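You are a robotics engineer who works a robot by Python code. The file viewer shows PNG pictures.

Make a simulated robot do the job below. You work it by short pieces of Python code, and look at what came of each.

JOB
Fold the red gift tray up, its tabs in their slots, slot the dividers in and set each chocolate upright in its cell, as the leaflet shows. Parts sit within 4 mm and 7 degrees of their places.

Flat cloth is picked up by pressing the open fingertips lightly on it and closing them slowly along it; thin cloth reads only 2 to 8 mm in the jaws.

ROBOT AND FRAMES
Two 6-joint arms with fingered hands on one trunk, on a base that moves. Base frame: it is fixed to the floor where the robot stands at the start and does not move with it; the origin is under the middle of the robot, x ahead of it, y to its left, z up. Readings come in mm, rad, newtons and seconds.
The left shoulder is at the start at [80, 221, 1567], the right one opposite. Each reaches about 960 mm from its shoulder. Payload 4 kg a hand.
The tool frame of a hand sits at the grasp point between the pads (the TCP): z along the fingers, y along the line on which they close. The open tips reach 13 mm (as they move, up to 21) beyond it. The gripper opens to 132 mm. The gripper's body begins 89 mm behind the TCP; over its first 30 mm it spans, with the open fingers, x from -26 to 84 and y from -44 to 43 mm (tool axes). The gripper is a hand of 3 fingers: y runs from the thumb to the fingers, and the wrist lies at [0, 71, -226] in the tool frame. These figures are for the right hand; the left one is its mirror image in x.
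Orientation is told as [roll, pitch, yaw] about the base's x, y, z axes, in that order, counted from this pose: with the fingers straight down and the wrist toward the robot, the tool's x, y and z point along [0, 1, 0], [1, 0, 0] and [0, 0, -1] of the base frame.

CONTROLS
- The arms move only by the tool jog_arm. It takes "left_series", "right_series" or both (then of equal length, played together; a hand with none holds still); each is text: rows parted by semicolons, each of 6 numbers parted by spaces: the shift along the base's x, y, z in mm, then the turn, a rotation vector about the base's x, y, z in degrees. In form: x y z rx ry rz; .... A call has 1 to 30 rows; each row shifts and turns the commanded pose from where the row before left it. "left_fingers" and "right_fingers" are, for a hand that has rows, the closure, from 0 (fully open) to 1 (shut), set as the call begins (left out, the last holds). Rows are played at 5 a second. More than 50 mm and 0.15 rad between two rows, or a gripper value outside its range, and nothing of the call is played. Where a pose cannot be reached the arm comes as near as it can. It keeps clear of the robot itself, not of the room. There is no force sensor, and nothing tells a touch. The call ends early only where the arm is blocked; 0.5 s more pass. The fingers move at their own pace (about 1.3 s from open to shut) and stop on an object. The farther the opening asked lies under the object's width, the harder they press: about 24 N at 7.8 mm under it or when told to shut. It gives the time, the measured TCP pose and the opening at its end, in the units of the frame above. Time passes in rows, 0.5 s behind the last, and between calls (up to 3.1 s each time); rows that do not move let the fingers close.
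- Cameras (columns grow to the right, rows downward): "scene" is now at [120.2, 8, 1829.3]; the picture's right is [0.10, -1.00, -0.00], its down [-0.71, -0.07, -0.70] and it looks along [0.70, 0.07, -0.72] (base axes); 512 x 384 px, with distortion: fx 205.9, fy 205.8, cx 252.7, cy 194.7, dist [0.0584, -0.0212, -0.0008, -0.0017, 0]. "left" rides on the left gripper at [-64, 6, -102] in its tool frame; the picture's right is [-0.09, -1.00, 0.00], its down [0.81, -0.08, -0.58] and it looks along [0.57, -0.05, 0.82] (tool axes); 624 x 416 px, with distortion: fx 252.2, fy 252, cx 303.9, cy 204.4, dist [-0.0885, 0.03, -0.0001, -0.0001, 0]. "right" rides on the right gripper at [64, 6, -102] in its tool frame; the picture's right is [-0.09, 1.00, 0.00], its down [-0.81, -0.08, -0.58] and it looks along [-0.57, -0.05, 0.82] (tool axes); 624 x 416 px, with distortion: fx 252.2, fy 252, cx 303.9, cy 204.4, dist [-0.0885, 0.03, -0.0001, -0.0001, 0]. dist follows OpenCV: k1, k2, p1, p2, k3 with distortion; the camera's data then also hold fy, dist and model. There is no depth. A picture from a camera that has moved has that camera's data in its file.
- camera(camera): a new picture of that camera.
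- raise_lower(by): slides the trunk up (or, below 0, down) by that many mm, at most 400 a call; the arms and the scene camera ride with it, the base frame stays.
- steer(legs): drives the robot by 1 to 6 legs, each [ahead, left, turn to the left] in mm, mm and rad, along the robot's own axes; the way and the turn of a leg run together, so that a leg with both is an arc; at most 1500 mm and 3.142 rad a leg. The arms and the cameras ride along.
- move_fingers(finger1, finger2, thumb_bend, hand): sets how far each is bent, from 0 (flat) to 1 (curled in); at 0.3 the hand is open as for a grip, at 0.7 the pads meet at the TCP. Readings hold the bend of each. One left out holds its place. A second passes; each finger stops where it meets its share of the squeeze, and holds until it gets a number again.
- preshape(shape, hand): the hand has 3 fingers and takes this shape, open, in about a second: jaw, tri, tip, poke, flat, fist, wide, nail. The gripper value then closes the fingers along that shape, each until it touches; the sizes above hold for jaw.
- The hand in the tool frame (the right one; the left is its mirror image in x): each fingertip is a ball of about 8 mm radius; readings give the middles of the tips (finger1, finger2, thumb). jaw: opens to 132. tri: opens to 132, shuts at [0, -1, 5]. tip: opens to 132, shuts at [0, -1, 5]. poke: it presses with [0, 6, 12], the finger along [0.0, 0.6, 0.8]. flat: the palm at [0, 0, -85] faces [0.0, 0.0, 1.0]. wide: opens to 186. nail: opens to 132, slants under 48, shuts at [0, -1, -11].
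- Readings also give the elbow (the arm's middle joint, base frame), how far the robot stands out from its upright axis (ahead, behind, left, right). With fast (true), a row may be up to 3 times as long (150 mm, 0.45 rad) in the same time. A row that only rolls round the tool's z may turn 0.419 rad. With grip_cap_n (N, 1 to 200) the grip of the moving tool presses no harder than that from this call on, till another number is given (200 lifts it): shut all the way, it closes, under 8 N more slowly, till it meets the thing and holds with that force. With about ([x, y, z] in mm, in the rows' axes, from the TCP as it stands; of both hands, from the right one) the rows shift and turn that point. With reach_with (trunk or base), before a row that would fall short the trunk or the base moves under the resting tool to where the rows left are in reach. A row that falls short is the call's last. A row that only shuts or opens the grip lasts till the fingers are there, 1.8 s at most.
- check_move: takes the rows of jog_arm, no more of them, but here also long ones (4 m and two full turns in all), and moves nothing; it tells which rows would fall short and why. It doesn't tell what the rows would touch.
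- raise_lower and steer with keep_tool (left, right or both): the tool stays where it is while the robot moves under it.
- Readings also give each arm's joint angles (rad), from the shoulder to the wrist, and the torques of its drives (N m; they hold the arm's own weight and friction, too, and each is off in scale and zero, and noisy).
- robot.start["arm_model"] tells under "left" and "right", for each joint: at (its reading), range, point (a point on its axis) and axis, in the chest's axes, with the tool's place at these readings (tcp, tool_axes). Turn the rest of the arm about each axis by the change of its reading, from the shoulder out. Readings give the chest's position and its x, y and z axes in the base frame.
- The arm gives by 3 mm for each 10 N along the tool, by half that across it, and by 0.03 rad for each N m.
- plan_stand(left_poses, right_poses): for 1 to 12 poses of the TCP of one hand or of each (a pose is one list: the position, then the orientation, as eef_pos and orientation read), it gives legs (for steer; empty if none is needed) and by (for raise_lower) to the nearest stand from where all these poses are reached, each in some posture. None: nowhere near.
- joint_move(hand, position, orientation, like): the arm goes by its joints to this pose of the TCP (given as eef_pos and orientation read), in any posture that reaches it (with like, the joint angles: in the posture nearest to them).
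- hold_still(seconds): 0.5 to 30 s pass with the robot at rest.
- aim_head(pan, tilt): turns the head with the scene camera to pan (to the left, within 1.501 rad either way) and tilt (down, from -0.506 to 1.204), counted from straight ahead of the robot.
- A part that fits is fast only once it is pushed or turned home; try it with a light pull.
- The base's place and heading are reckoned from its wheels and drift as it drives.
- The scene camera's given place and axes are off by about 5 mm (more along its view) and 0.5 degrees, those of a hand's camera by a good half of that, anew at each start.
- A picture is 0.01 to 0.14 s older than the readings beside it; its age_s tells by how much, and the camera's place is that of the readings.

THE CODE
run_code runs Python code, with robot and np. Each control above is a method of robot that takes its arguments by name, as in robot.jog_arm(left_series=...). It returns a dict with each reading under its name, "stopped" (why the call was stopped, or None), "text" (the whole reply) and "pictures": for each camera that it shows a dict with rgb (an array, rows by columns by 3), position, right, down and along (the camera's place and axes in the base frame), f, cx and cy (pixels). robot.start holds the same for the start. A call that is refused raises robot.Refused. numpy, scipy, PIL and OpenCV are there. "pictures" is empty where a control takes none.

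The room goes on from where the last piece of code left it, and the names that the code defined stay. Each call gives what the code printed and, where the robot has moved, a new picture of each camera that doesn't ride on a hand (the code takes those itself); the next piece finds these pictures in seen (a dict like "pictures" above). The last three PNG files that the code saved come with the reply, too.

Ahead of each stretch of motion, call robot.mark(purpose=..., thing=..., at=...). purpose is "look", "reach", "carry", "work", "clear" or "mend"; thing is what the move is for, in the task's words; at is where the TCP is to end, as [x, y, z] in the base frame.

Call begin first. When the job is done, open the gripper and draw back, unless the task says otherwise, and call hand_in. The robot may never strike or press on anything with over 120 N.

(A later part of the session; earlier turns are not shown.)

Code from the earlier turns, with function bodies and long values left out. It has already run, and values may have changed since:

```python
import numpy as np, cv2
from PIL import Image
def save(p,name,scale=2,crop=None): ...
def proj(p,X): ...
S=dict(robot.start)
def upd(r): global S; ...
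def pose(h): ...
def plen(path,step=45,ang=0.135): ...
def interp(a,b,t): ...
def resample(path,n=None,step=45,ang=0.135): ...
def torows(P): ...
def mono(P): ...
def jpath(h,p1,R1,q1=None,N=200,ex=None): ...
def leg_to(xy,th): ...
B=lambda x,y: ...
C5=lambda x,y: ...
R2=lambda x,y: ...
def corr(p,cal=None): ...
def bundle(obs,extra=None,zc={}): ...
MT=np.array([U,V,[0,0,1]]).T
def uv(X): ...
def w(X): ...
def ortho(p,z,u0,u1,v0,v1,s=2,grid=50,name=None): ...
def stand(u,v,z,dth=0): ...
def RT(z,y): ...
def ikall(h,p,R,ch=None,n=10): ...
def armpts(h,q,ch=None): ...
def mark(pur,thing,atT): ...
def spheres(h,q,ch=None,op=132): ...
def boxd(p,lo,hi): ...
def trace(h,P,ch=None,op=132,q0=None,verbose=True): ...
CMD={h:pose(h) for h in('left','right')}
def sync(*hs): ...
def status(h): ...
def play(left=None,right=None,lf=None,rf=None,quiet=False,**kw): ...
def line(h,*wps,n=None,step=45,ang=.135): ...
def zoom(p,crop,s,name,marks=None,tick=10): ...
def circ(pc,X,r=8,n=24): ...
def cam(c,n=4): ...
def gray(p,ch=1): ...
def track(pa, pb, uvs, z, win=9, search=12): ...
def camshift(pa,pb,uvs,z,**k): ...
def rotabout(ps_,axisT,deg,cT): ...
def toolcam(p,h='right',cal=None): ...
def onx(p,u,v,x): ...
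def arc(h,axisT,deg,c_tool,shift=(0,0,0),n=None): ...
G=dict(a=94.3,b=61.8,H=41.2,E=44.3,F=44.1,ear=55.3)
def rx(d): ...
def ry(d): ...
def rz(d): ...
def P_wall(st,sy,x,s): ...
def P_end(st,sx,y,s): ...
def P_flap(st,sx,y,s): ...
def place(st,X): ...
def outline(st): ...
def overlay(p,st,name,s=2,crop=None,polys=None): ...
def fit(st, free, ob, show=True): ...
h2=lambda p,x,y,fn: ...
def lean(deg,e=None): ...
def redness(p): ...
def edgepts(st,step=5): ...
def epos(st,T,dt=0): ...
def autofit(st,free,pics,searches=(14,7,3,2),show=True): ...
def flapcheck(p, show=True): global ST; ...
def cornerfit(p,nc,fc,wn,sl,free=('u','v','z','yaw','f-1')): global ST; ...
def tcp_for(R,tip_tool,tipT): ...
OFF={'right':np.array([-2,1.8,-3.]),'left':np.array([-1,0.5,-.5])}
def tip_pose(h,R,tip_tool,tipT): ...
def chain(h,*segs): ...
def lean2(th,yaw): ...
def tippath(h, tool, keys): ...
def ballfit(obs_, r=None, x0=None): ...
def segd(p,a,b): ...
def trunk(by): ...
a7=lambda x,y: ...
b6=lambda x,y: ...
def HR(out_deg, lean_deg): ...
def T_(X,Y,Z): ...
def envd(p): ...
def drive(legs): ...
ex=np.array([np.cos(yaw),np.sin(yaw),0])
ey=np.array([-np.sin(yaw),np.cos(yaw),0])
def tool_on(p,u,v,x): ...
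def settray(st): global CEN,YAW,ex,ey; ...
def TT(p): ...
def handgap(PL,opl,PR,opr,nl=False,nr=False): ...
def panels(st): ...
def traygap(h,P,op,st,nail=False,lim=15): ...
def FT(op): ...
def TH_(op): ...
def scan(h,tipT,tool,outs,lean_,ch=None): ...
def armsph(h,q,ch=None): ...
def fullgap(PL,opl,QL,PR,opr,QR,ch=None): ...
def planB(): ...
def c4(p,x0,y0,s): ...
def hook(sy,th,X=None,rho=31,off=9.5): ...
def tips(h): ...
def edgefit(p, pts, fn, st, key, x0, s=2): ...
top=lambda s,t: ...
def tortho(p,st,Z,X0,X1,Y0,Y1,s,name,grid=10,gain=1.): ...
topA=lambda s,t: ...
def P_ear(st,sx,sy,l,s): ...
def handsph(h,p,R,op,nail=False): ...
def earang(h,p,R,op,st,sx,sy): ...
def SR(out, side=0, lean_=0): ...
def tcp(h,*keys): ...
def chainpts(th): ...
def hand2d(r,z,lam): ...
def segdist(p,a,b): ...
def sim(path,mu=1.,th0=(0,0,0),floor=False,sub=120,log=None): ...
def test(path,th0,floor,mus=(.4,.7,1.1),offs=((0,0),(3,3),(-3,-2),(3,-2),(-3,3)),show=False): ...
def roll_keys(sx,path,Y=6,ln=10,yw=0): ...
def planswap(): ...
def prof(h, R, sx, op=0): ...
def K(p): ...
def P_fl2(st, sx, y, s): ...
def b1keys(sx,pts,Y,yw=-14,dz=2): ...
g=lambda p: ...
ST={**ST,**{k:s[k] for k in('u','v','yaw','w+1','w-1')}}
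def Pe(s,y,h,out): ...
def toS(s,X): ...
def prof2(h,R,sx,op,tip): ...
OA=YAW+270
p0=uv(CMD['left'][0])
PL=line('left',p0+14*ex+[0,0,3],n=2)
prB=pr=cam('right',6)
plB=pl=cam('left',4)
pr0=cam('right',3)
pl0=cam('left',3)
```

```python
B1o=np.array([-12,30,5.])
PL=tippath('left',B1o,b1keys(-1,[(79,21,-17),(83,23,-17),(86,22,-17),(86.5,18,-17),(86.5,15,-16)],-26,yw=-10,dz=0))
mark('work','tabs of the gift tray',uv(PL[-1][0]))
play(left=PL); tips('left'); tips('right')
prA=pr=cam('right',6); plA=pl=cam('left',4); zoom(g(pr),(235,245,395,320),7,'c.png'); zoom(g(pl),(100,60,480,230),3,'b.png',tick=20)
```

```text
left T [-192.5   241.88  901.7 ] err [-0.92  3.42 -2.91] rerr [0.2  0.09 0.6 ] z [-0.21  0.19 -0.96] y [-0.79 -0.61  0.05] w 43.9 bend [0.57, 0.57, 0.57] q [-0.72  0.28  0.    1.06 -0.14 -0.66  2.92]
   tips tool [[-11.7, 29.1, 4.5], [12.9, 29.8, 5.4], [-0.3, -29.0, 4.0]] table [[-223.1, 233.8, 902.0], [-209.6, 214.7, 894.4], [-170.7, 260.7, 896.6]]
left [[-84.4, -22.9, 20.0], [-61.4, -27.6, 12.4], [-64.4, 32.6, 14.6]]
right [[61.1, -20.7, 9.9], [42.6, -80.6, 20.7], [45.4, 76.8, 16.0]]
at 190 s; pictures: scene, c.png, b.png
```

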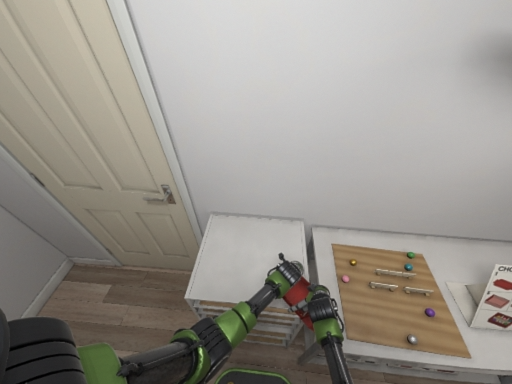

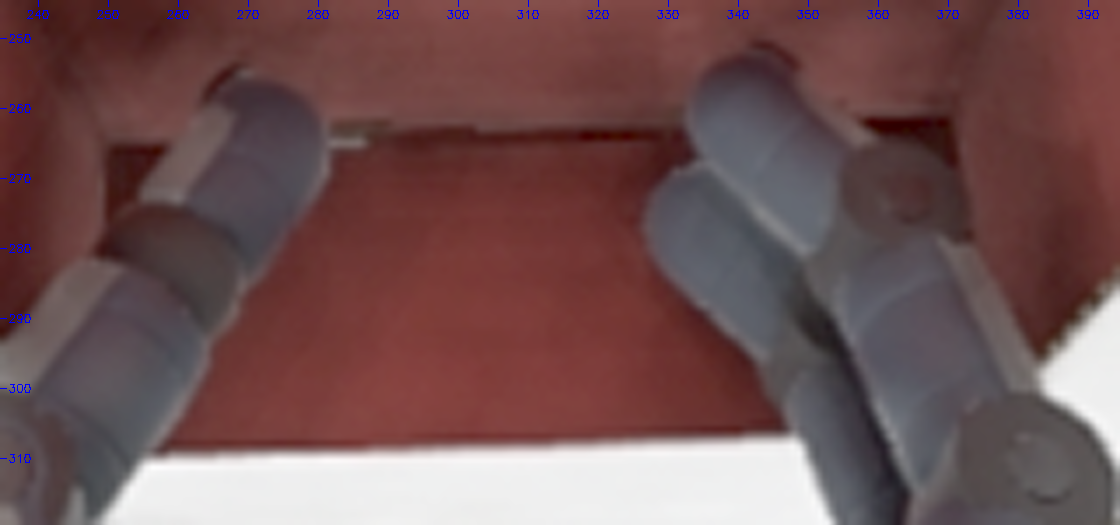

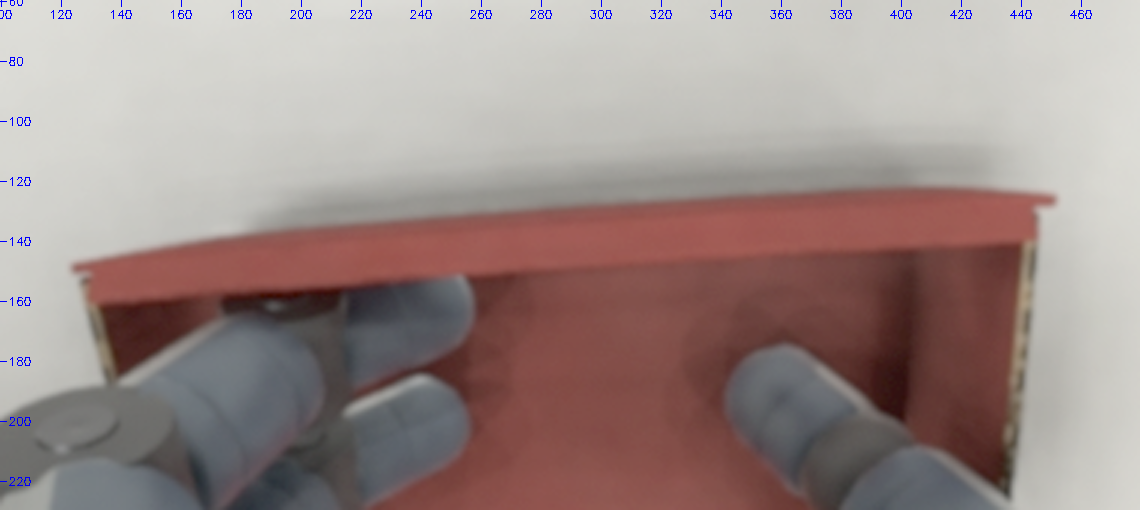

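```python
PL=tippath('left',B1o,b1keys(-1,[(85,15,-15),(83.7,14.7,-14),(82.5,14.4,-13),(81.3,14.2,-13),(80,14,-13)],-26,yw=-10,dz=0))
play(left=PL); tips('left')
prC=pr=cam('right',6); plC=pl=cam('left',4); zoom(g(pr),(235,245,395,320),7,'c.png'); zoom(g(pl),(100,60,480,230),3,'b.png',tick=20)
```

```text
left T [-190.5   236.82  899.5 ] err [-3.65  2.77 -5.04] rerr [0.21 0.23 0.38] z [-0.17  0.16 -0.97] y [-0.79 -0.61  0.04] w 43.9 bend [0.56, 0.57, 0.57] q [-0.7   0.28  0.    1.07 -0.06 -0.66  2.87]
   tips tool [[-12.1, 31.8, 6.0], [12.9, 29.8, 5.4], [-0.4, -30.5, 4.1]] table [[-223.8, 227.7, 897.7], [-207.4, 209.5, 892.5], [-167.3, 256.4, 894.4]]
left [[-80.7, -27.8, 15.7], [-56.3, -30.0, 10.5], [-59.0, 31.7, 12.4]]
at 192 s; pictures: scene, c.png, b.png
```

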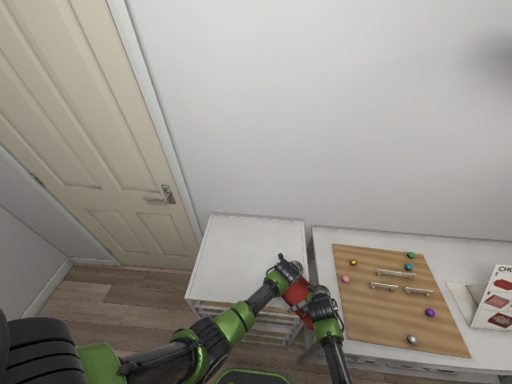

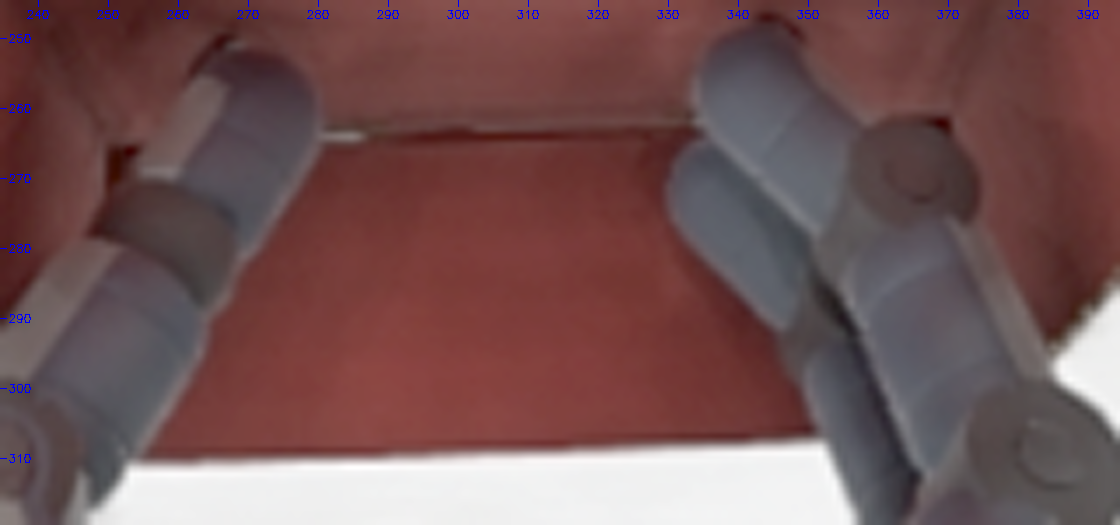

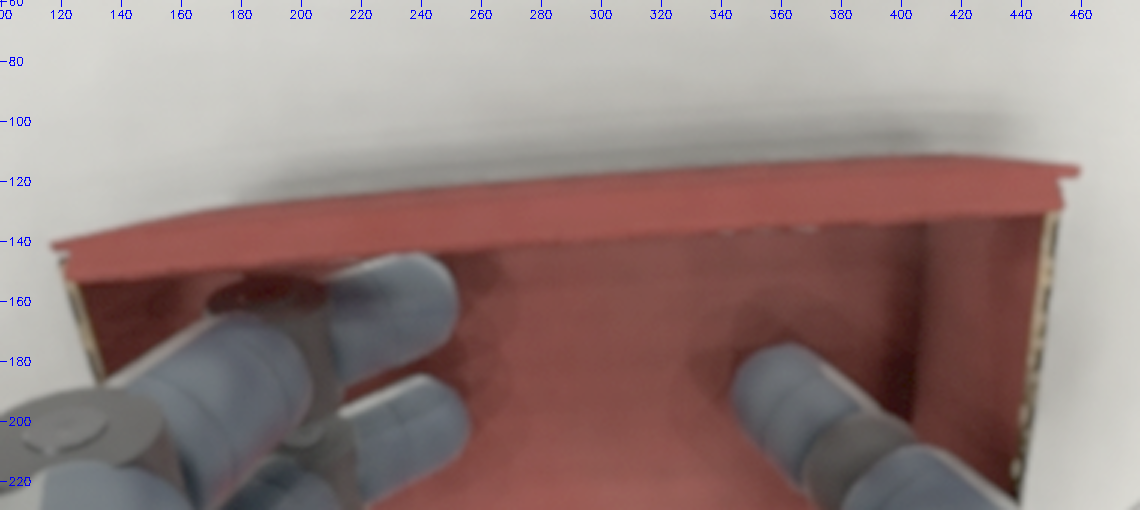

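```python
OFF['left']=np.array([-3.5,2.7,-6.5])
PL=tippath('left',B1o,b1keys(-1,[(74,24,-12),(72,40,-9),(79,54,-6),(88,57,-5)],-26,yw=-10,dz=0))
mark('mend','rim of the gift tray',uv(PL[-1][0]))
play(left=PL); tips('left'); tips('right')
prC=pr=cam('right',6); plC=pl=cam('left',4); zoom(g(pr),(235,245,395,340),7,'c.png'); zoom(g(pl),(100,80,480,260),3,'b.png',tick=20)
```

```text
left T [-198.14  244.02  943.4 ] err [-5.2  4.5 -5.6] rerr [-0.21  0.48  0.32] z [-0.07  0.06 -1.  ] y [-0.79 -0.61  0.02] w 43.8 bend [0.57, 0.57, 0.57] q [-0.62  0.26  0.    1.25  0.17 -0.84  2.72]
   tips tool [[-12.1, 30.1, 5.1], [12.9, 29.8, 5.4], [-0.4, -30.5, 4.1]] table [[-229.7, 235.6, 940.1], [-214.4, 216.0, 937.6], [-174.4, 263.1, 938.6]]
left [[-90.5, -26.1, 58.1], [-65.9, -30.0, 55.6], [-68.7, 31.7, 56.6]]
right [[61.2, -20.7, 10.1], [42.3, -81.4, 21.5], [45.3, 76.8, 16.0]]
at 194 s; pictures: scene, c.png, b.png
```

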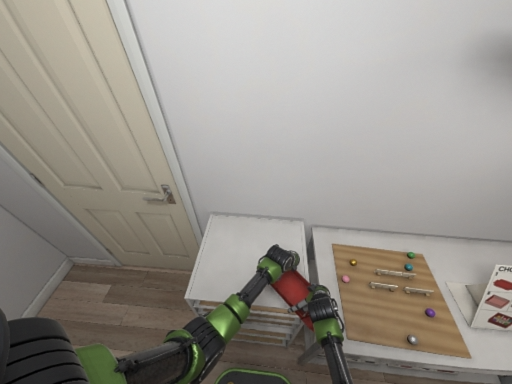

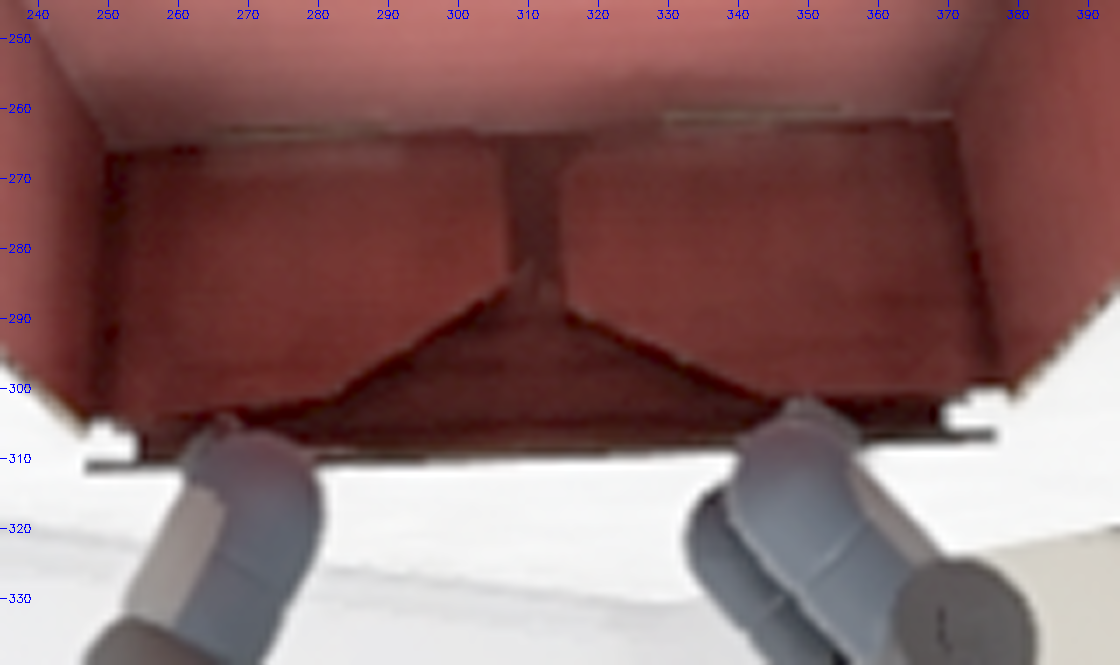

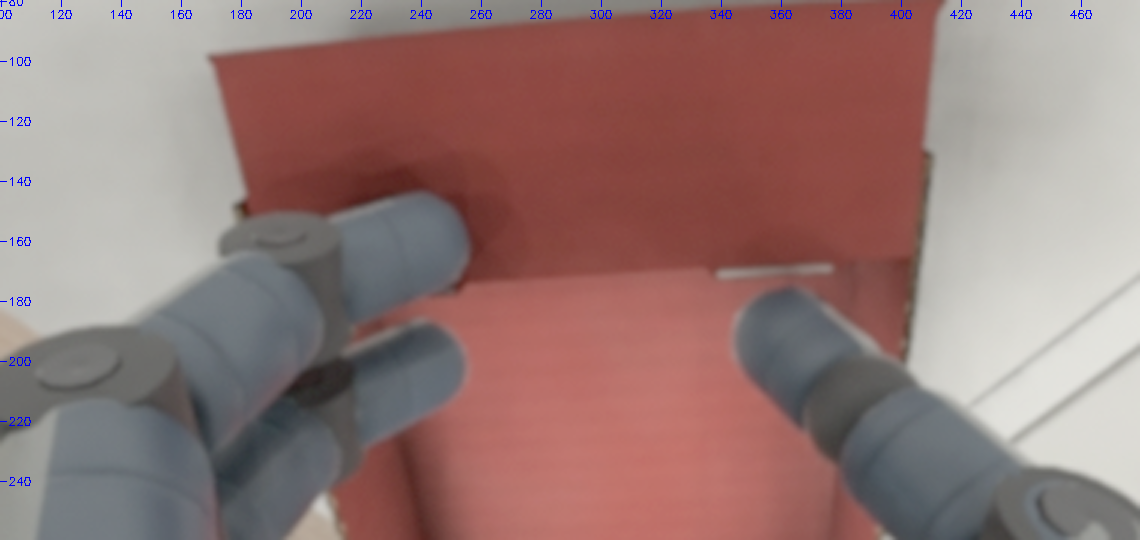

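```python
import time, inspect
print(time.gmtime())
names=[n for n,v in globals().items() if callable(v) and getattr(v,'__module__',None) in ('__main__',None) and hasattr(v,'__code__')]
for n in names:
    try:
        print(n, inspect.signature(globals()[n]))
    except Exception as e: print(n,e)
status()
print(ST, G)
```

```text
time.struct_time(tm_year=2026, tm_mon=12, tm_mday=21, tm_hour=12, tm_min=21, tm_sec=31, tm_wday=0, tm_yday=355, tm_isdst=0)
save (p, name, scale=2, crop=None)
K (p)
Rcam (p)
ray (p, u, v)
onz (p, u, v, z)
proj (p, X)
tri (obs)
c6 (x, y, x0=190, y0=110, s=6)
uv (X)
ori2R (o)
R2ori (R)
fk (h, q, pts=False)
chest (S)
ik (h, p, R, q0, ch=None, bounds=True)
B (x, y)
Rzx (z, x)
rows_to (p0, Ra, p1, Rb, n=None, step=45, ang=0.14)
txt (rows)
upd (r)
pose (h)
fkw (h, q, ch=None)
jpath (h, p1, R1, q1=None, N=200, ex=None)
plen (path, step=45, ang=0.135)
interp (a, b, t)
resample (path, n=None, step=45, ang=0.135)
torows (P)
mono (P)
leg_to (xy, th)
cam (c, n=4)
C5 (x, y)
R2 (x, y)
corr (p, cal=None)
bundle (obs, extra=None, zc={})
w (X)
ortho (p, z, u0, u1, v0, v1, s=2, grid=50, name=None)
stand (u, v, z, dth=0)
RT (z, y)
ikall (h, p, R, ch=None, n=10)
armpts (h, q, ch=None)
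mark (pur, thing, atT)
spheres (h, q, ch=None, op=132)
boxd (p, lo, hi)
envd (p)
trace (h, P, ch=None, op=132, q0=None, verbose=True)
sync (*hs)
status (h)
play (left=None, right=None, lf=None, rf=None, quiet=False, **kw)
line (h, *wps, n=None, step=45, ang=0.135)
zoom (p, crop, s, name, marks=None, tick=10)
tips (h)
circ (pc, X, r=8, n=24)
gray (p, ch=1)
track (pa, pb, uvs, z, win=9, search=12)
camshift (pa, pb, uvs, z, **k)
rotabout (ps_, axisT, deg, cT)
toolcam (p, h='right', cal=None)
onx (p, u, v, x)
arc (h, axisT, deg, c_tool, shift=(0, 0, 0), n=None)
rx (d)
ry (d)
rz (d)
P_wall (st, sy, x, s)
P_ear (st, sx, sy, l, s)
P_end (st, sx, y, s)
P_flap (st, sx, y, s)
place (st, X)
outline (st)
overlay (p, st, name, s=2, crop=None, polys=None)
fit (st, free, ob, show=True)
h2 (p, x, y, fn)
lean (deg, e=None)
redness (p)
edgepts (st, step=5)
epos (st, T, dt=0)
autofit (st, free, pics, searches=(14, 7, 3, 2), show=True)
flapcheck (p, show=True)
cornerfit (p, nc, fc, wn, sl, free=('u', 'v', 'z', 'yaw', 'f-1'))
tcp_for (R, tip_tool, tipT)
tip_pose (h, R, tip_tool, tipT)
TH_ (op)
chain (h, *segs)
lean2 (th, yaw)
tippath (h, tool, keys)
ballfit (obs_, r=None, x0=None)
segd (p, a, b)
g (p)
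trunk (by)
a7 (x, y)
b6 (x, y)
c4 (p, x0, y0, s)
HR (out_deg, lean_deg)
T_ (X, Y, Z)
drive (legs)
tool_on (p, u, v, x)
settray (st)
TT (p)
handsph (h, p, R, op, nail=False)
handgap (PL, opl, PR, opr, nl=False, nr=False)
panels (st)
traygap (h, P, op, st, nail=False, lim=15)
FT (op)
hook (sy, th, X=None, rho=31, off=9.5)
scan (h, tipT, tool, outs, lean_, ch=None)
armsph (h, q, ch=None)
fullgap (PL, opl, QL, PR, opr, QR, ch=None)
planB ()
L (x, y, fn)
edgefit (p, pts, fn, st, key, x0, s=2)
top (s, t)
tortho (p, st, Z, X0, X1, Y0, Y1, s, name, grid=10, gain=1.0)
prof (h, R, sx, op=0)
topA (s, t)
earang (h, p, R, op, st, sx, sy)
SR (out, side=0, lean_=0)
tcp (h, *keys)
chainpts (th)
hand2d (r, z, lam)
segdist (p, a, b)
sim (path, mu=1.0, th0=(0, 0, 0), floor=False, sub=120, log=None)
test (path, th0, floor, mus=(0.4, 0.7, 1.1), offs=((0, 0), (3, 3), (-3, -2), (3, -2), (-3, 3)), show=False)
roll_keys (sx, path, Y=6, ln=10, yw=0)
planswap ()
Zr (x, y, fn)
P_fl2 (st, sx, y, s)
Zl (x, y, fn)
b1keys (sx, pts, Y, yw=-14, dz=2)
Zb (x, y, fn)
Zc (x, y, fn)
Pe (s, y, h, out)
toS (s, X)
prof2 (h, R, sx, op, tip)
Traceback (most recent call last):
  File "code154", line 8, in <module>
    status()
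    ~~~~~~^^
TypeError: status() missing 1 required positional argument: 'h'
at 194 s; pictures: none, as the robot has not moved
```

```python
status('left');status('right')
print(ST,G,OFF)
```

```text
left T [-198.14  244.02  943.4 ] err [-5.2  4.5 -5.6] rerr [-0.21  0.48  0.32] z [-0.07  0.06 -1.  ] y [-0.79 -0.61  0.02] w 43.8 bend [0.57, 0.57, 0.57] q [-0.62  0.26  0.    1.25  0.17 -0.84  2.72]
   tips tool [[-12.1, 30.1, 5.1], [12.9, 29.8, 5.4], [-0.4, -30.5, 4.1]] table [[-229.7, 235.6, 940.1], [-214.4, 216.0, 937.6], [-174.4, 263.1, 938.6]]
right T [-107.67  159.22  901.2 ] err [-7.98  3.03  6.96] rerr [ 0.69  0.01 -0.05] z [-0.26  0.23 -0.94] y [-0.65 -0.76 -0.01] w 84.8 bend [0.61, 0.23, 0.26] q [-0.11 -0.31  0.    1.69 -0.48 -0.71 -1.93]
   tips tool [[11.9, 22.5, 5.1], [-12.4, 82.2, 1.4], [-1.0, -75.6, 4.5]] table [[-115.2, 136.1, 892.1], [-170.4, 104.7, 903.5], [-60.3, 218.3, 898.0]]
{'u': -145.8, 'v': 193.0, 'z': 882.0, 'yaw': -43.0, 'pitch': 0, 'roll': 0, 'n-1': 86.7065107019061, 'f-1': 150.96275184431036, 'w+1': 91.16673413702654, 'w-1': 84.08613128712, 'e+1+1': 63.0, 'e+1-1': 68.0, 'e-1+1': 90, 'e-1-1': 90} {'a': 96.2, 'b': 61.2, 'H': 41.5, 'E': 42.1, 'F': 44.2, 'ear': 55.3, 'ae': 94.0} {'right': array([-7.3,  2.6,  0.5]), 'left': array([-3.5,  2.7, -6.5])}
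at 194 s; pictures: none, as the robot has not moved
```

```python
pr=cam('right',6); pl=cam('left',6); ps=cam('scene',6)
save(pr,'a.png',2); save(pl,'b.png',2); save(ps,'c.png',2)
```

```text
at 194 s; pictures: a.png, b.png, c.png
```

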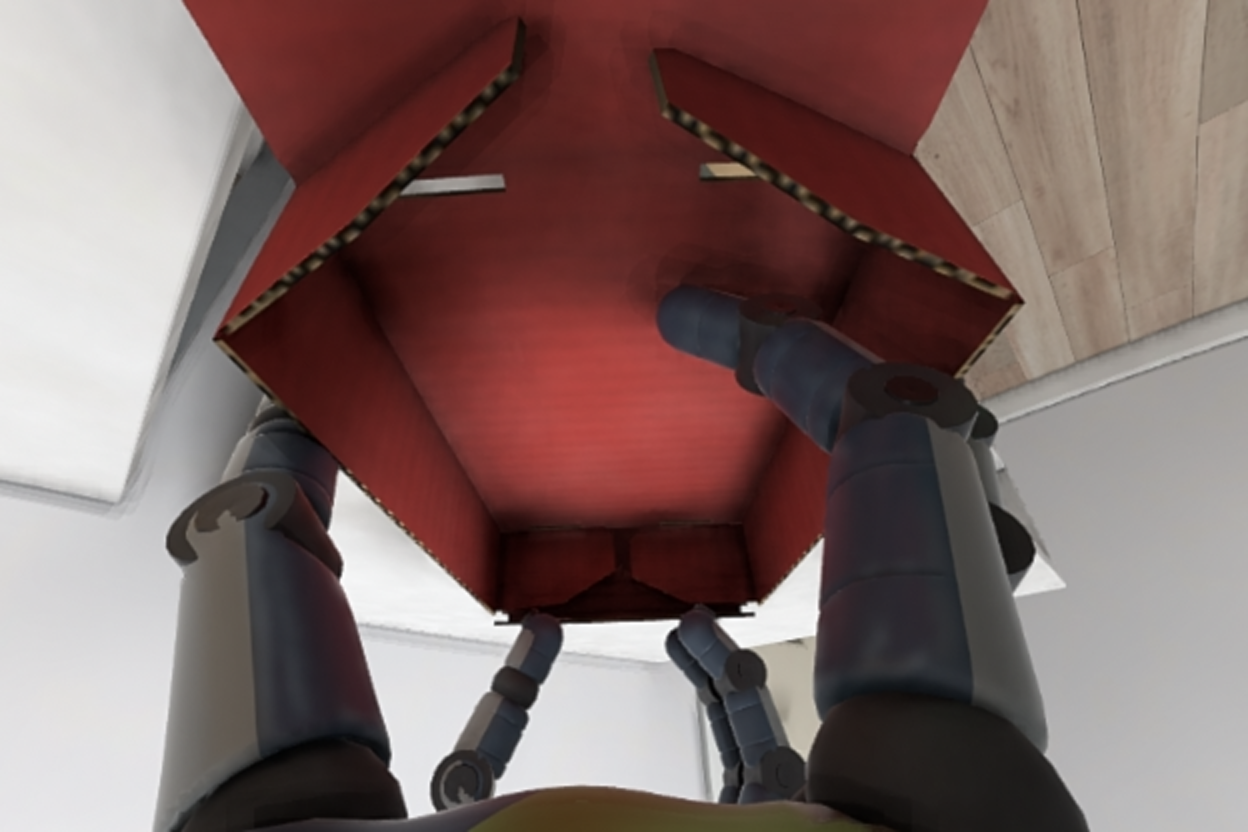

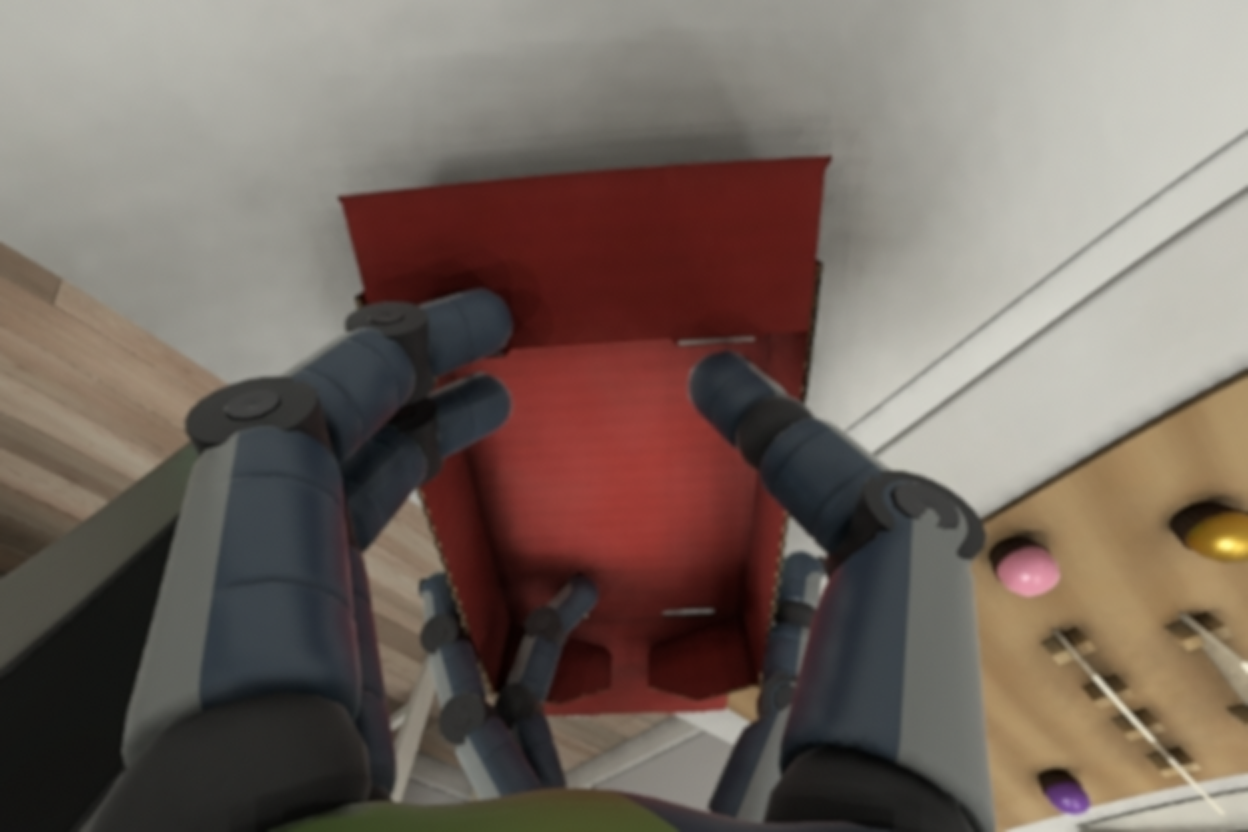

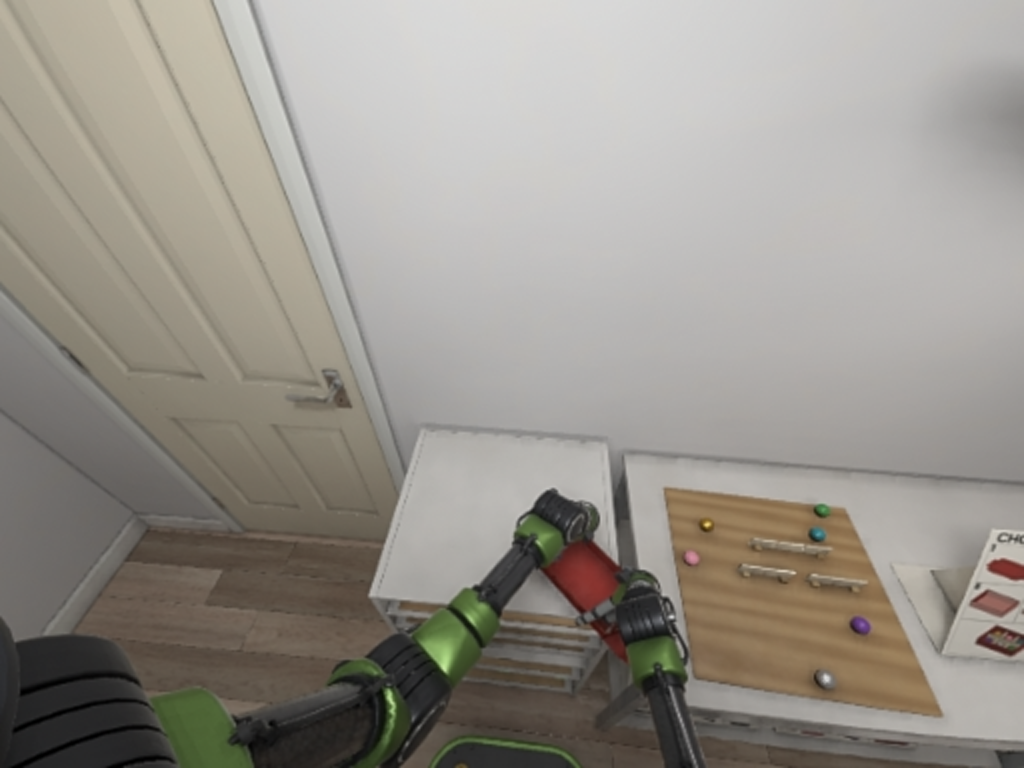

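```python
zoom(pr,(235,250,395,325),8,'a.png'); zoom(pl,(160,65,430,215),4.5 if False else 4,'b.png')
ob=[h2(pl,340,197,lambda s:P_end(s,-1,-60.9,G['E'])),h2(pl,830,157,lambda s:P_end(s,-1,60.9,G['E'])),h2(pl,808,331,lambda s:P_fl2(s,-1,55.2,39.8))]
s1=fit({**ST,'n-1':60,'f-1':120},('n-1','f-1'),ob)
s2=fit({**ST,'n-1':60,'f-1':120},('n-1','f-1','u','v'),ob)
for s_ in (s1,s2): print(P_end(s_,-1,0,G['E']),P_fl2(s_,-1,0,0),P_fl2(s_,-1,0,39.8))
tips('left');print([TT(uv(pose('left')[0]+pose('left')[1]@np.array(t))+OFF['left']).round(1) for t in S['left_fingertips']])
print(TT(uv(CMD['left'][0]+CMD['left'][1]@np.array(B1o))+OFF['left']))
```

```text
{'n-1': 56.1, 'f-1': 114.1} res [1.3 1.8 1.3]
{'n-1': 52.1, 'f-1': 114.9, 'u': -143.9, 'v': 191.1} res [0.4 0.6 0.8]
[-119.68    0.     34.94] [-117.95    0.     38.99] [-78.73   0.    45.74]
[-122.05    0.     33.23] [-120.58    0.     37.37] [-81.79   0.    46.31]
left [[-90.5, -26.1, 58.1], [-65.9, -30.0, 55.6], [-68.7, 31.7, 56.6]]
[array([-94.9, -26.5,  51.6]), array([-70.3, -30.4,  49.1]), array([-73.1,  31.3,  50.1])]
[-88. -26.  57.]
at 194 s; pictures: a.png, b.png
```

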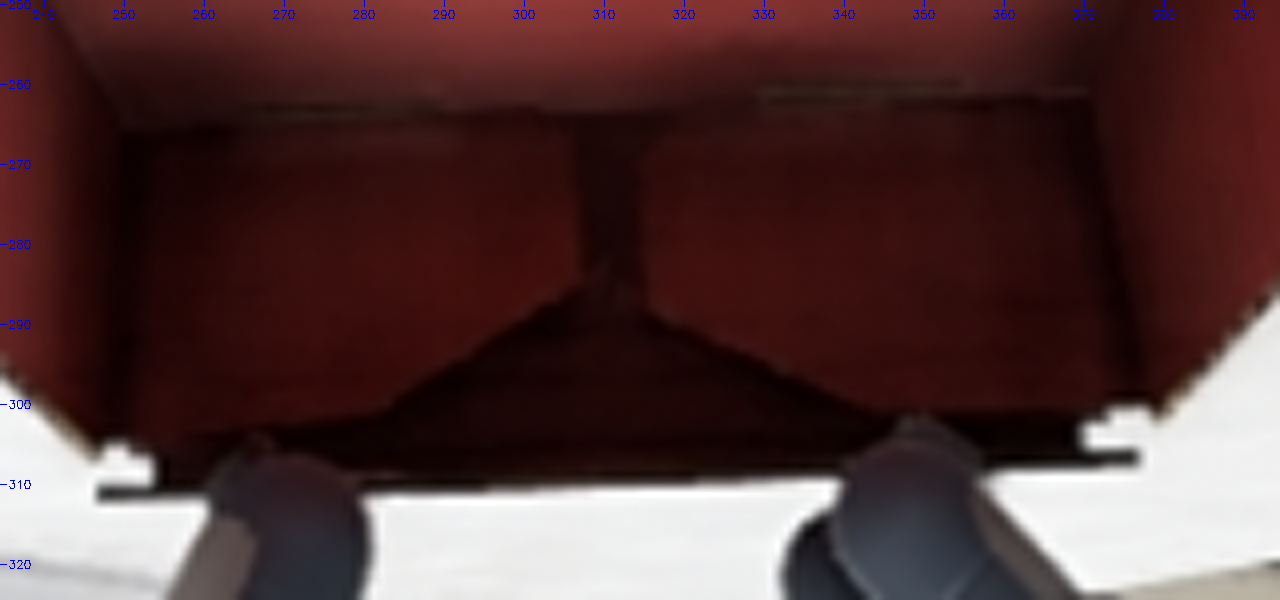

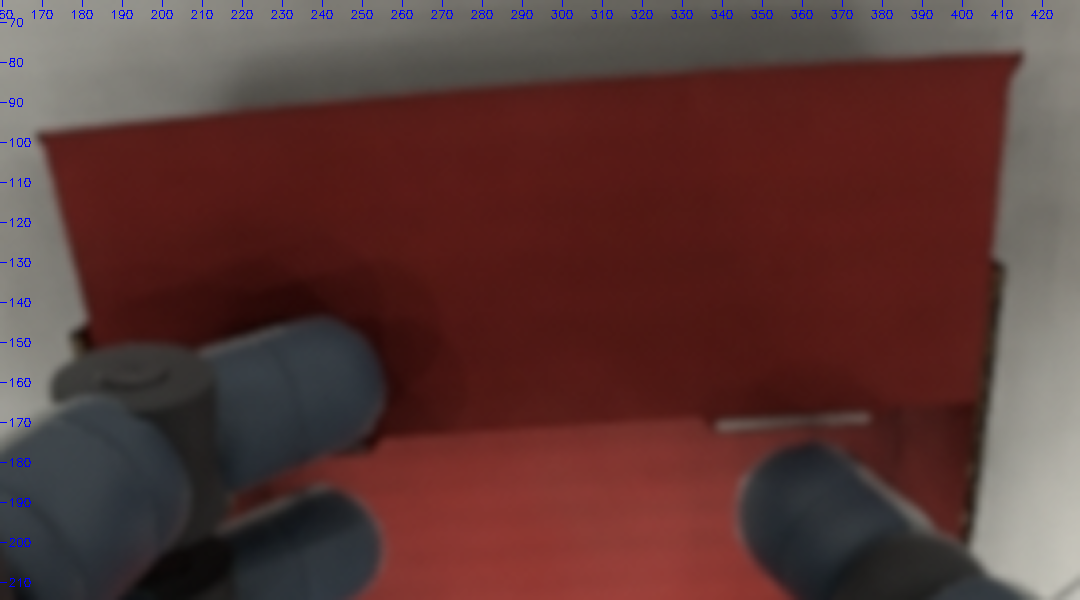

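```python
STR={**ST,'u':-149.6,'z':879.7,'w-1':91,'w+1':91}
zr=c4(pr,235,250,8)
obw=[zr(97,463,lambda s:P_wall(s,1,-95.2,41.5)),zr(1158,422,lambda s:P_wall(s,-1,-95.2,41.5)),
     h2(pr,216,340,lambda s:P_wall(s,1,95.2,41.5)),h2(pr,1024,303,lambda s:P_wall(s,-1,95.2,41.5)),
     h2(pr,505,182,lambda s:np.array([91.8,19.2,0.5])),h2(pr,700,172,lambda s:np.array([91.8,-19.2,0.5]))]
sR=fit(STR,('u','v','z','yaw','w-1','w+1'),obw)
obf=[zr(97,494,lambda s:P_fl2(s,-1,55.2,39.8)),zr(1139,458,lambda s:P_fl2(s,-1,-55.2,39.8))]
s3=fit({**sR,'n-1':56,'f-1':114},('n-1','f-1'),obf); print(P_end(s3,-1,0,G['E']),P_fl2(s3,-1,0,0),P_fl2(s3,-1,0,39.8))
overlay(pr,s3,'a.png',6,(220,240,400,330))
for h in ('left',):
    P=[uv(pose(h)[0]+pose(h)[1]@np.array(t)) for t in S[h+'_fingertips']]
    print([proj(corr(pr),w(p))[0].round(1) for p in P])
overlay(pl,{**s2,'w-1':91},'b.png',2)
```

```text
{'u': -149.1, 'v': 194.5, 'z': 879.5, 'yaw': -43.0, 'w-1': 89.3, 'w+1': 92.6} res [1.3 1.1 1.6 1.  1.4 1.5]
{'n-1': 60.3, 'f-1': 108.3} res [0.2 0.2]
[-117.05    0.     36.57] [-115.23    0.     40.58] [-76.21   0.    48.43]
[array([341.6, 325.8]), array([349.1, 317.4]), array([270.4, 322. ])]
at 194 s; pictures: a.png, b.png
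```

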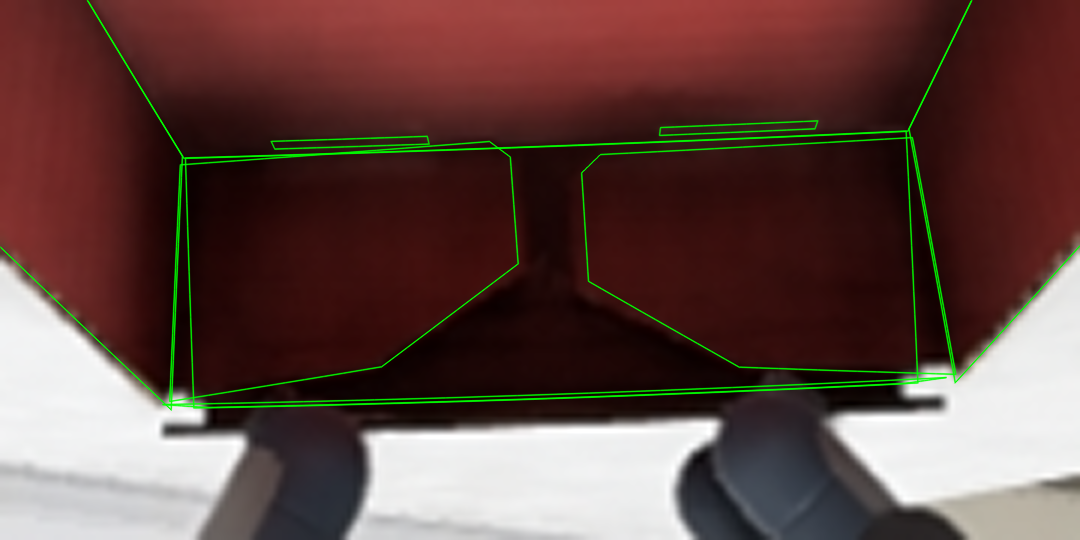

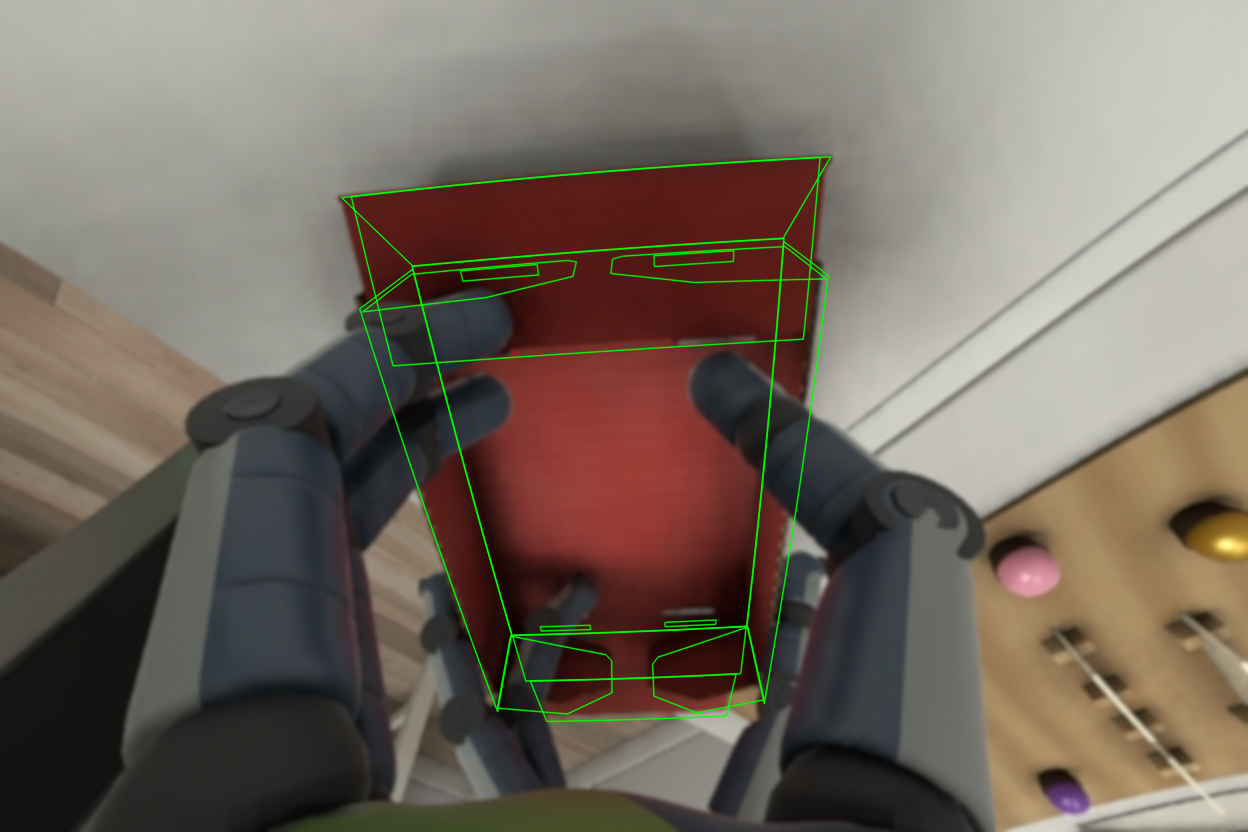

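```python
pl=cam('left',16)
a=cv2.resize(pl['rgb'][66:106,392:428],None,fx=16,fy=16,interpolation=cv2.INTER_CUBIC)
b=cv2.resize(pl['rgb'][86:126,158:194],None,fx=16,fy=16,interpolation=cv2.INTER_CUBIC)
Image.fromarray(np.hstack([b,a])).save('a.png')
print(pl['rgb'][76:104,285:295].mean(1).round(0)[:,:2].T)
print(TT(uv(corr(pl)['position'])))
# silhouette x position by row at right corner
gr=pl['rgb'][:,:,1].astype(float)
for y in range(74,104):
    row=gr[y,400:424]; lo=row[:4].mean(); hi=row[-3:].mean()
    print(y, round(400+((hi-row)/(hi-25)).sum()-.5,2),end=' | ')
print()
for y in range(94,124):
    row=gr[y,160:184]; hi=row[:3].mean()
    print(y, round(184-((hi-row)/(hi-25)).sum()-.5,2),end=' | ')
```

```text
[[90. 88. 86. 83. 82. 80. 80. 80. 81. 81. 79. 79. 83. 86. 88. 89. 90. 91. 92. 92. 92. 92. 90. 90. 89. 89. 89. 89.]
 [88. 86. 84. 81. 80. 78. 77. 76. 71. 60. 45. 34. 30. 30. 30. 30. 30. 30. 30. 30. 30. 29. 29. 28. 28. 28. 28. 27.]]
[-128.41    9.81  166.29]
74 402.12 | 75 402.14 | 76 402.78 | 77 404.9 | 78 408.87 | 79 412.64 | 80 413.91 | 81 413.6 | 82 413.04 | 83 412.55 | 84 412.21 | 85 412.0 | 86 411.86 | 87 411.74 | 88 411.56 | 89 411.46 | 90 411.44 | 91 411.27 | 92 411.13 | 93 410.88 | 94 410.82 | 95 410.68 | 96 410.6 | 97 410.55 | 98 410.6 | 99 410.57 | 100 410.56 | 101 410.4 | 102 410.24 | 103 410.02 | 
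94 182.11 | 95 181.51 | 96 179.37 | 97 175.61 | 98 171.71 | 99 169.88 | 100 169.92 | 101 170.45 | 102 170.82 | 103 171.03 | 104 171.17 | 105 171.36 | 106 171.54 | 107 171.83 | 108 172.12 | 109 172.35 | 110 172.6 | 111 172.71 | 112 172.85 | 113 173.02 | 114 173.29 | 115 173.56 | 116 173.81 | 117 173.99 | 118 174.15 | 119 174.47 | 120 174.66 | 121 174.94 | 122 175.13 | 123 175.38 |
at 194 s; pictures: a.png
```

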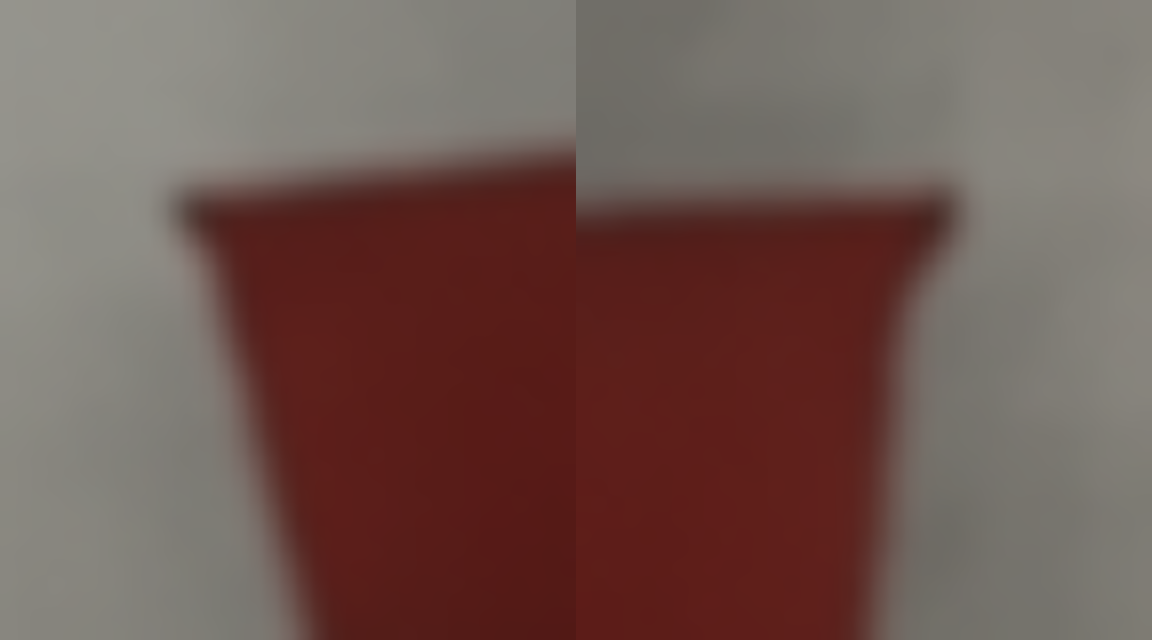

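```python
THo=np.array([-0.4,-30.5,4.1]); B2o=np.array([12.9,29.8,5.4]); B1o=np.array([-12.1,30.1,5.1])
def rel(R,a,b): 
    d=MT.T@(R@(np.array(b)-np.array(a))); return np.array([d@ex,d@ey,d[2]])
def LR(yw,ln,side=0): return SR(OA+yw,side,ln)
PRn=[pose('right')]; QRn=[np.array(S['right_joint angles'])]
for yw,ln,sd in [(-20,-20,0),(-22,-22,0),(-24,-22,-3),(-25,-25,3),(-30,-25,12),(-15,-22,-8)]:
    R=LR(yw,ln,sd); t=np.array([-83.5,22,28.])
    P=[(w(T_(*t)-OFF['left'])-R@THo,R)]
    print(yw,ln,sd,'B2',(t+rel(R,THo,B2o)).round(1),'B1',(t+rel(R,THo,B1o)).round(1),'knuckle',(t+rel(R,THo,THo+[0,-12,-17.5])).round(1),'mid',(t+rel(R,THo,[0,-48,-43])).round(1))
    Q=trace('left',P,op=44); print('   ',Q[0].round(2),fullgap(P,44,Q,PRn,132,QRn),traygap('left',P,44,{**ST,'n-1':90,'f-1':180,'w-1':90}))
```

```text
-20 -20 0 B2 [-90.5 -36.2  47.4] B1 [-114.1  -27.8   47.8] knuckle [-77.6  38.2  40.3] mid [-72.   52.5  66.3]
left ikerr 0.0  q6 -1.05 -1.05 q7 2.55 2.55 {'leaflet': (717, 'hand', 0), 'table': (200, 'finger', 0), 'cab': (30, 'finger', 0), 'wall': (244, 'cam', 0), 'div': (379, 'finger', 0)}
    [-0.59  0.54  0.    0.81  0.2  -1.05  2.55] (100.0, 'wrist', 'wrist', 0) {'n-1': (-0.4, 'f tip', 0), 'f-1': (-0.5, 'f tip', 0), 'e-1-1': (0.3, 'f tip', 0), 'e-1+1': (2.9, 'thumb tip', 0), 'w+1': (8.9, 'thumb mid', 0)}
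-22 -22 0 B2 [-92.3 -35.3  49.4] B1 [-115.5  -26.1   49.8] knuckle [-76.9  38.4  39.7] mid [-70.4  53.3  65.1]
left ikerr 0.0  q6 -1.06 -1.06 q7 2.53 2.53 {'leaflet': (713, 'hand', 0), 'table': (199, 'finger', 0), 'cab': (30, 'finger', 0), 'wall': (242, 'cam', 0), 'div': (376, 'finger', 0)}
    [-0.6   0.57  0.    0.75  0.19 -1.06  2.53] (98.9, 'wrist', 'wrist', 0) {'n-1': (0.3, 'f tip', 0), 'f-1': (0.4, 'f tip', 0), 'e-1-1': (1.8, 'f tip', 0), 'e-1+1': (2.9, 'thumb tip', 0), 'w+1': (8.1, 'thumb mid', 0)}
-24 -22 -3 B2 [-95.4 -34.9  48.8] B1 [-118.3  -24.9   48. ] knuckle [-76.9  38.2  40.1] mid [-71.3  52.8  65.8]
left ikerr 0.0  q6 -1.07 -1.07 q7 2.45 2.45 {'leaflet': (718, 'hand', 0), 'table': (200, 'finger', 0), 'cab': (30, 'finger', 0), 'wall': (237, 'cam', 0), 'div': (378, 'finger', 0)}
    [-0.58  0.58  0.    0.72  0.26 -1.07  2.45] (105.8, 'thumb prox', 'thumb tip', 0) {'n-1': (-0.9, 'f tip', 0), 'f-1': (-0.9, 'f tip', 0), 'e-1-1': (1.5, 'f tip', 0), 'e-1+1': (2.9, 'thumb tip', 0), 'w+1': (8.7, 'thumb mid', 0)}
-25 -25 3 B2 [-93.5 -33.6  52.9] B1 [-116.2  -23.2   54.4] knuckle [-75.2  38.6  38.4] mid [-66.2  54.2  62.4]
left ikerr 0.0  q6 -1.06 -1.06 q7 2.54 2.54 {'leaflet': (701, 'hand', 0), 'table': (195, 'finger', 0), 'cab': (30, 'finger', 0), 'wall': (243, 'cam', 0), 'div': (371, 'finger', 0)}
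    [-0.64  0.62  0.    0.66  0.1  -1.06  2.54] (88.9, 'wrist', 'wrist', 0) {'n-1': (3.4, 'f tip', 0), 'f-1': (3.4, 'f tip', 0), 'e-1-1': (5.4, 'f tip', 0), 'e-1+1': (2.9, 'thumb tip', 0), 'w+1': (6.4, 'thumb mid', 0)}
-30 -25 12 B2 [-94.2 -32.5  55.1] B1 [-115.3  -20.1   60. ] knuckle [-72.3  37.8  36.7] mid [-58.3  52.8  58.7]
left ikerr 0.0  q6 -1.04 -1.04 q7 2.57 2.57 {'leaflet': (686, 'hand', 0), 'table': (188, 'finger', 0), 'cab': (30, 'finger', 0), 'wall': (255, 'cam', 0), 'div': (356, 'hand', 0)}
    [-0.71  0.61  0.    0.65 -0.07 -1.04  2.57] (63.4, 'wrist', 'wrist', 0) {'n-1': (5.1, 'thumb tip', 0), 'f-1': (5.1, 'thumb tip', 0), 'e-1-1': (7.7, 'f tip', 0), 'e-1+1': (2.9, 'thumb tip', 0), 'w+1': (5.5, 'thumb mid', 0)}
-15 -22 -8 B2 [-88.2 -35.9  48.9] B1 [-112.2  -29.6   46. ] knuckle [-80.6  39.1  40.3] mid [-79.6  54.6  66. ]
left ikerr 0.0  q6 -1.05 -1.05 q7 2.56 2.56 {'leaflet': (727, 'hand', 0), 'table': (201, 'finger', 0), 'cab': (30, 'finger', 0), 'wall': (234, 'cam', 0), 'div': (383, 'finger', 0)}
    [-0.54  0.61  0.    0.67  0.32 -1.05  2.56] (113.7, 'thumb prox', 'thumb tip', 0) {'n-1': (2.1, 'f tip', 0), 'f-1': (2.1, 'f tip', 0), 'e-1-1': (2.5, 'f tip', 0), 'e-1+1': (2.9, 'thumb tip', 0), 'w+1': (7.6, 'thumb mid', 0)}
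at 194 s; pictures: none, as the robot has not moved
```

```python
RL=LR(-22,-22,0); R0_=CMD['left'][1]; Rm=interp((np.zeros(3),R0_),(np.zeros(3),RL),.55)[1]
keys=[(Rm,T_(-82,27,62),2),(RL,T_(-96,22,59),2),(RL,T_(-96.5,22,51.5),1),(RL,T_(-92,22,49.8),1),(RL,T_(-87,22,49),1),(RL,T_(-82,22,46.5),1),(RL,T_(-79,22,42),1)]
P=tippath('left',THo,keys)
Q=trace('left',P,op=44); print(fullgap(P,44,Q,PRn,132,QRn)); print(np.array(torows(P)).round(1))
mark('mend','end flap of the gift tray, which sprang back',uv(P[-1][0]))
r=play(left=P); tips('left')
pr=cam('right',6); pl=cam('left',6)
zoom(pr,(235,245,395,335),8,'a.png'); save(pl,'b.png',2)
```

```text
left ikerr 0.0 maxdq 0.12 q6 -1.18 -0.85 q7 2.52 2.73 {'leaflet': (710, 'hand', 9), 'table': (199, 'finger', 0), 'cab': (44, 'finger', 9), 'wall': (233, 'cam', 5), 'div': (377, 'finger', 9)}
(81.6, 'wrist', 'wrist', 0)
[[-4.2  8.6  6.1 -1.5  5.8 -3. ]
 [-3.8  8.6  6.  -1.5  5.8 -3. ]
 [-3.6  7.4  0.9 -1.3  4.7 -2.5]
 [-3.4  7.4  0.7 -1.3  4.7 -2.5]
 [-0.2  0.5 -7.5 -0.   0.   0. ]
 [ 1.4 -4.3 -1.7  0.   0.   0. ]
 [ 1.5 -4.8 -0.8  0.   0.   0. ]
 [ 1.5 -4.8 -2.5  0.   0.   0. ]
 [ 0.9 -2.9 -4.5  0.   0.   0. ]]
left T [-212.91  250.25  940.3 ] err [-3.76  1.65 -5.43] rerr [0.26 0.19 0.36] z [-0.34 -0.16 -0.93] y [-0.84 -0.4   0.38] w 44.0 bend [0.57, 0.56, 0.57] q [-0.61  0.54  0.    0.84  0.17 -1.11  2.56]
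   tips tool [[-12.1, 30.1, 5.1], [12.9, 29.8, 5.4], [-0.4, -30.5, 4.1]] table [[-245.0, 248.4, 946.9], [-234.2, 225.9, 946.4], [-189.0, 262.1, 925.0]]
left [[-110.3, -27.2, 64.9], [-87.0, -36.2, 64.4], [-78.7, 21.1, 43.0]]
at 196 s; pictures: scene, a.png, b.png
```

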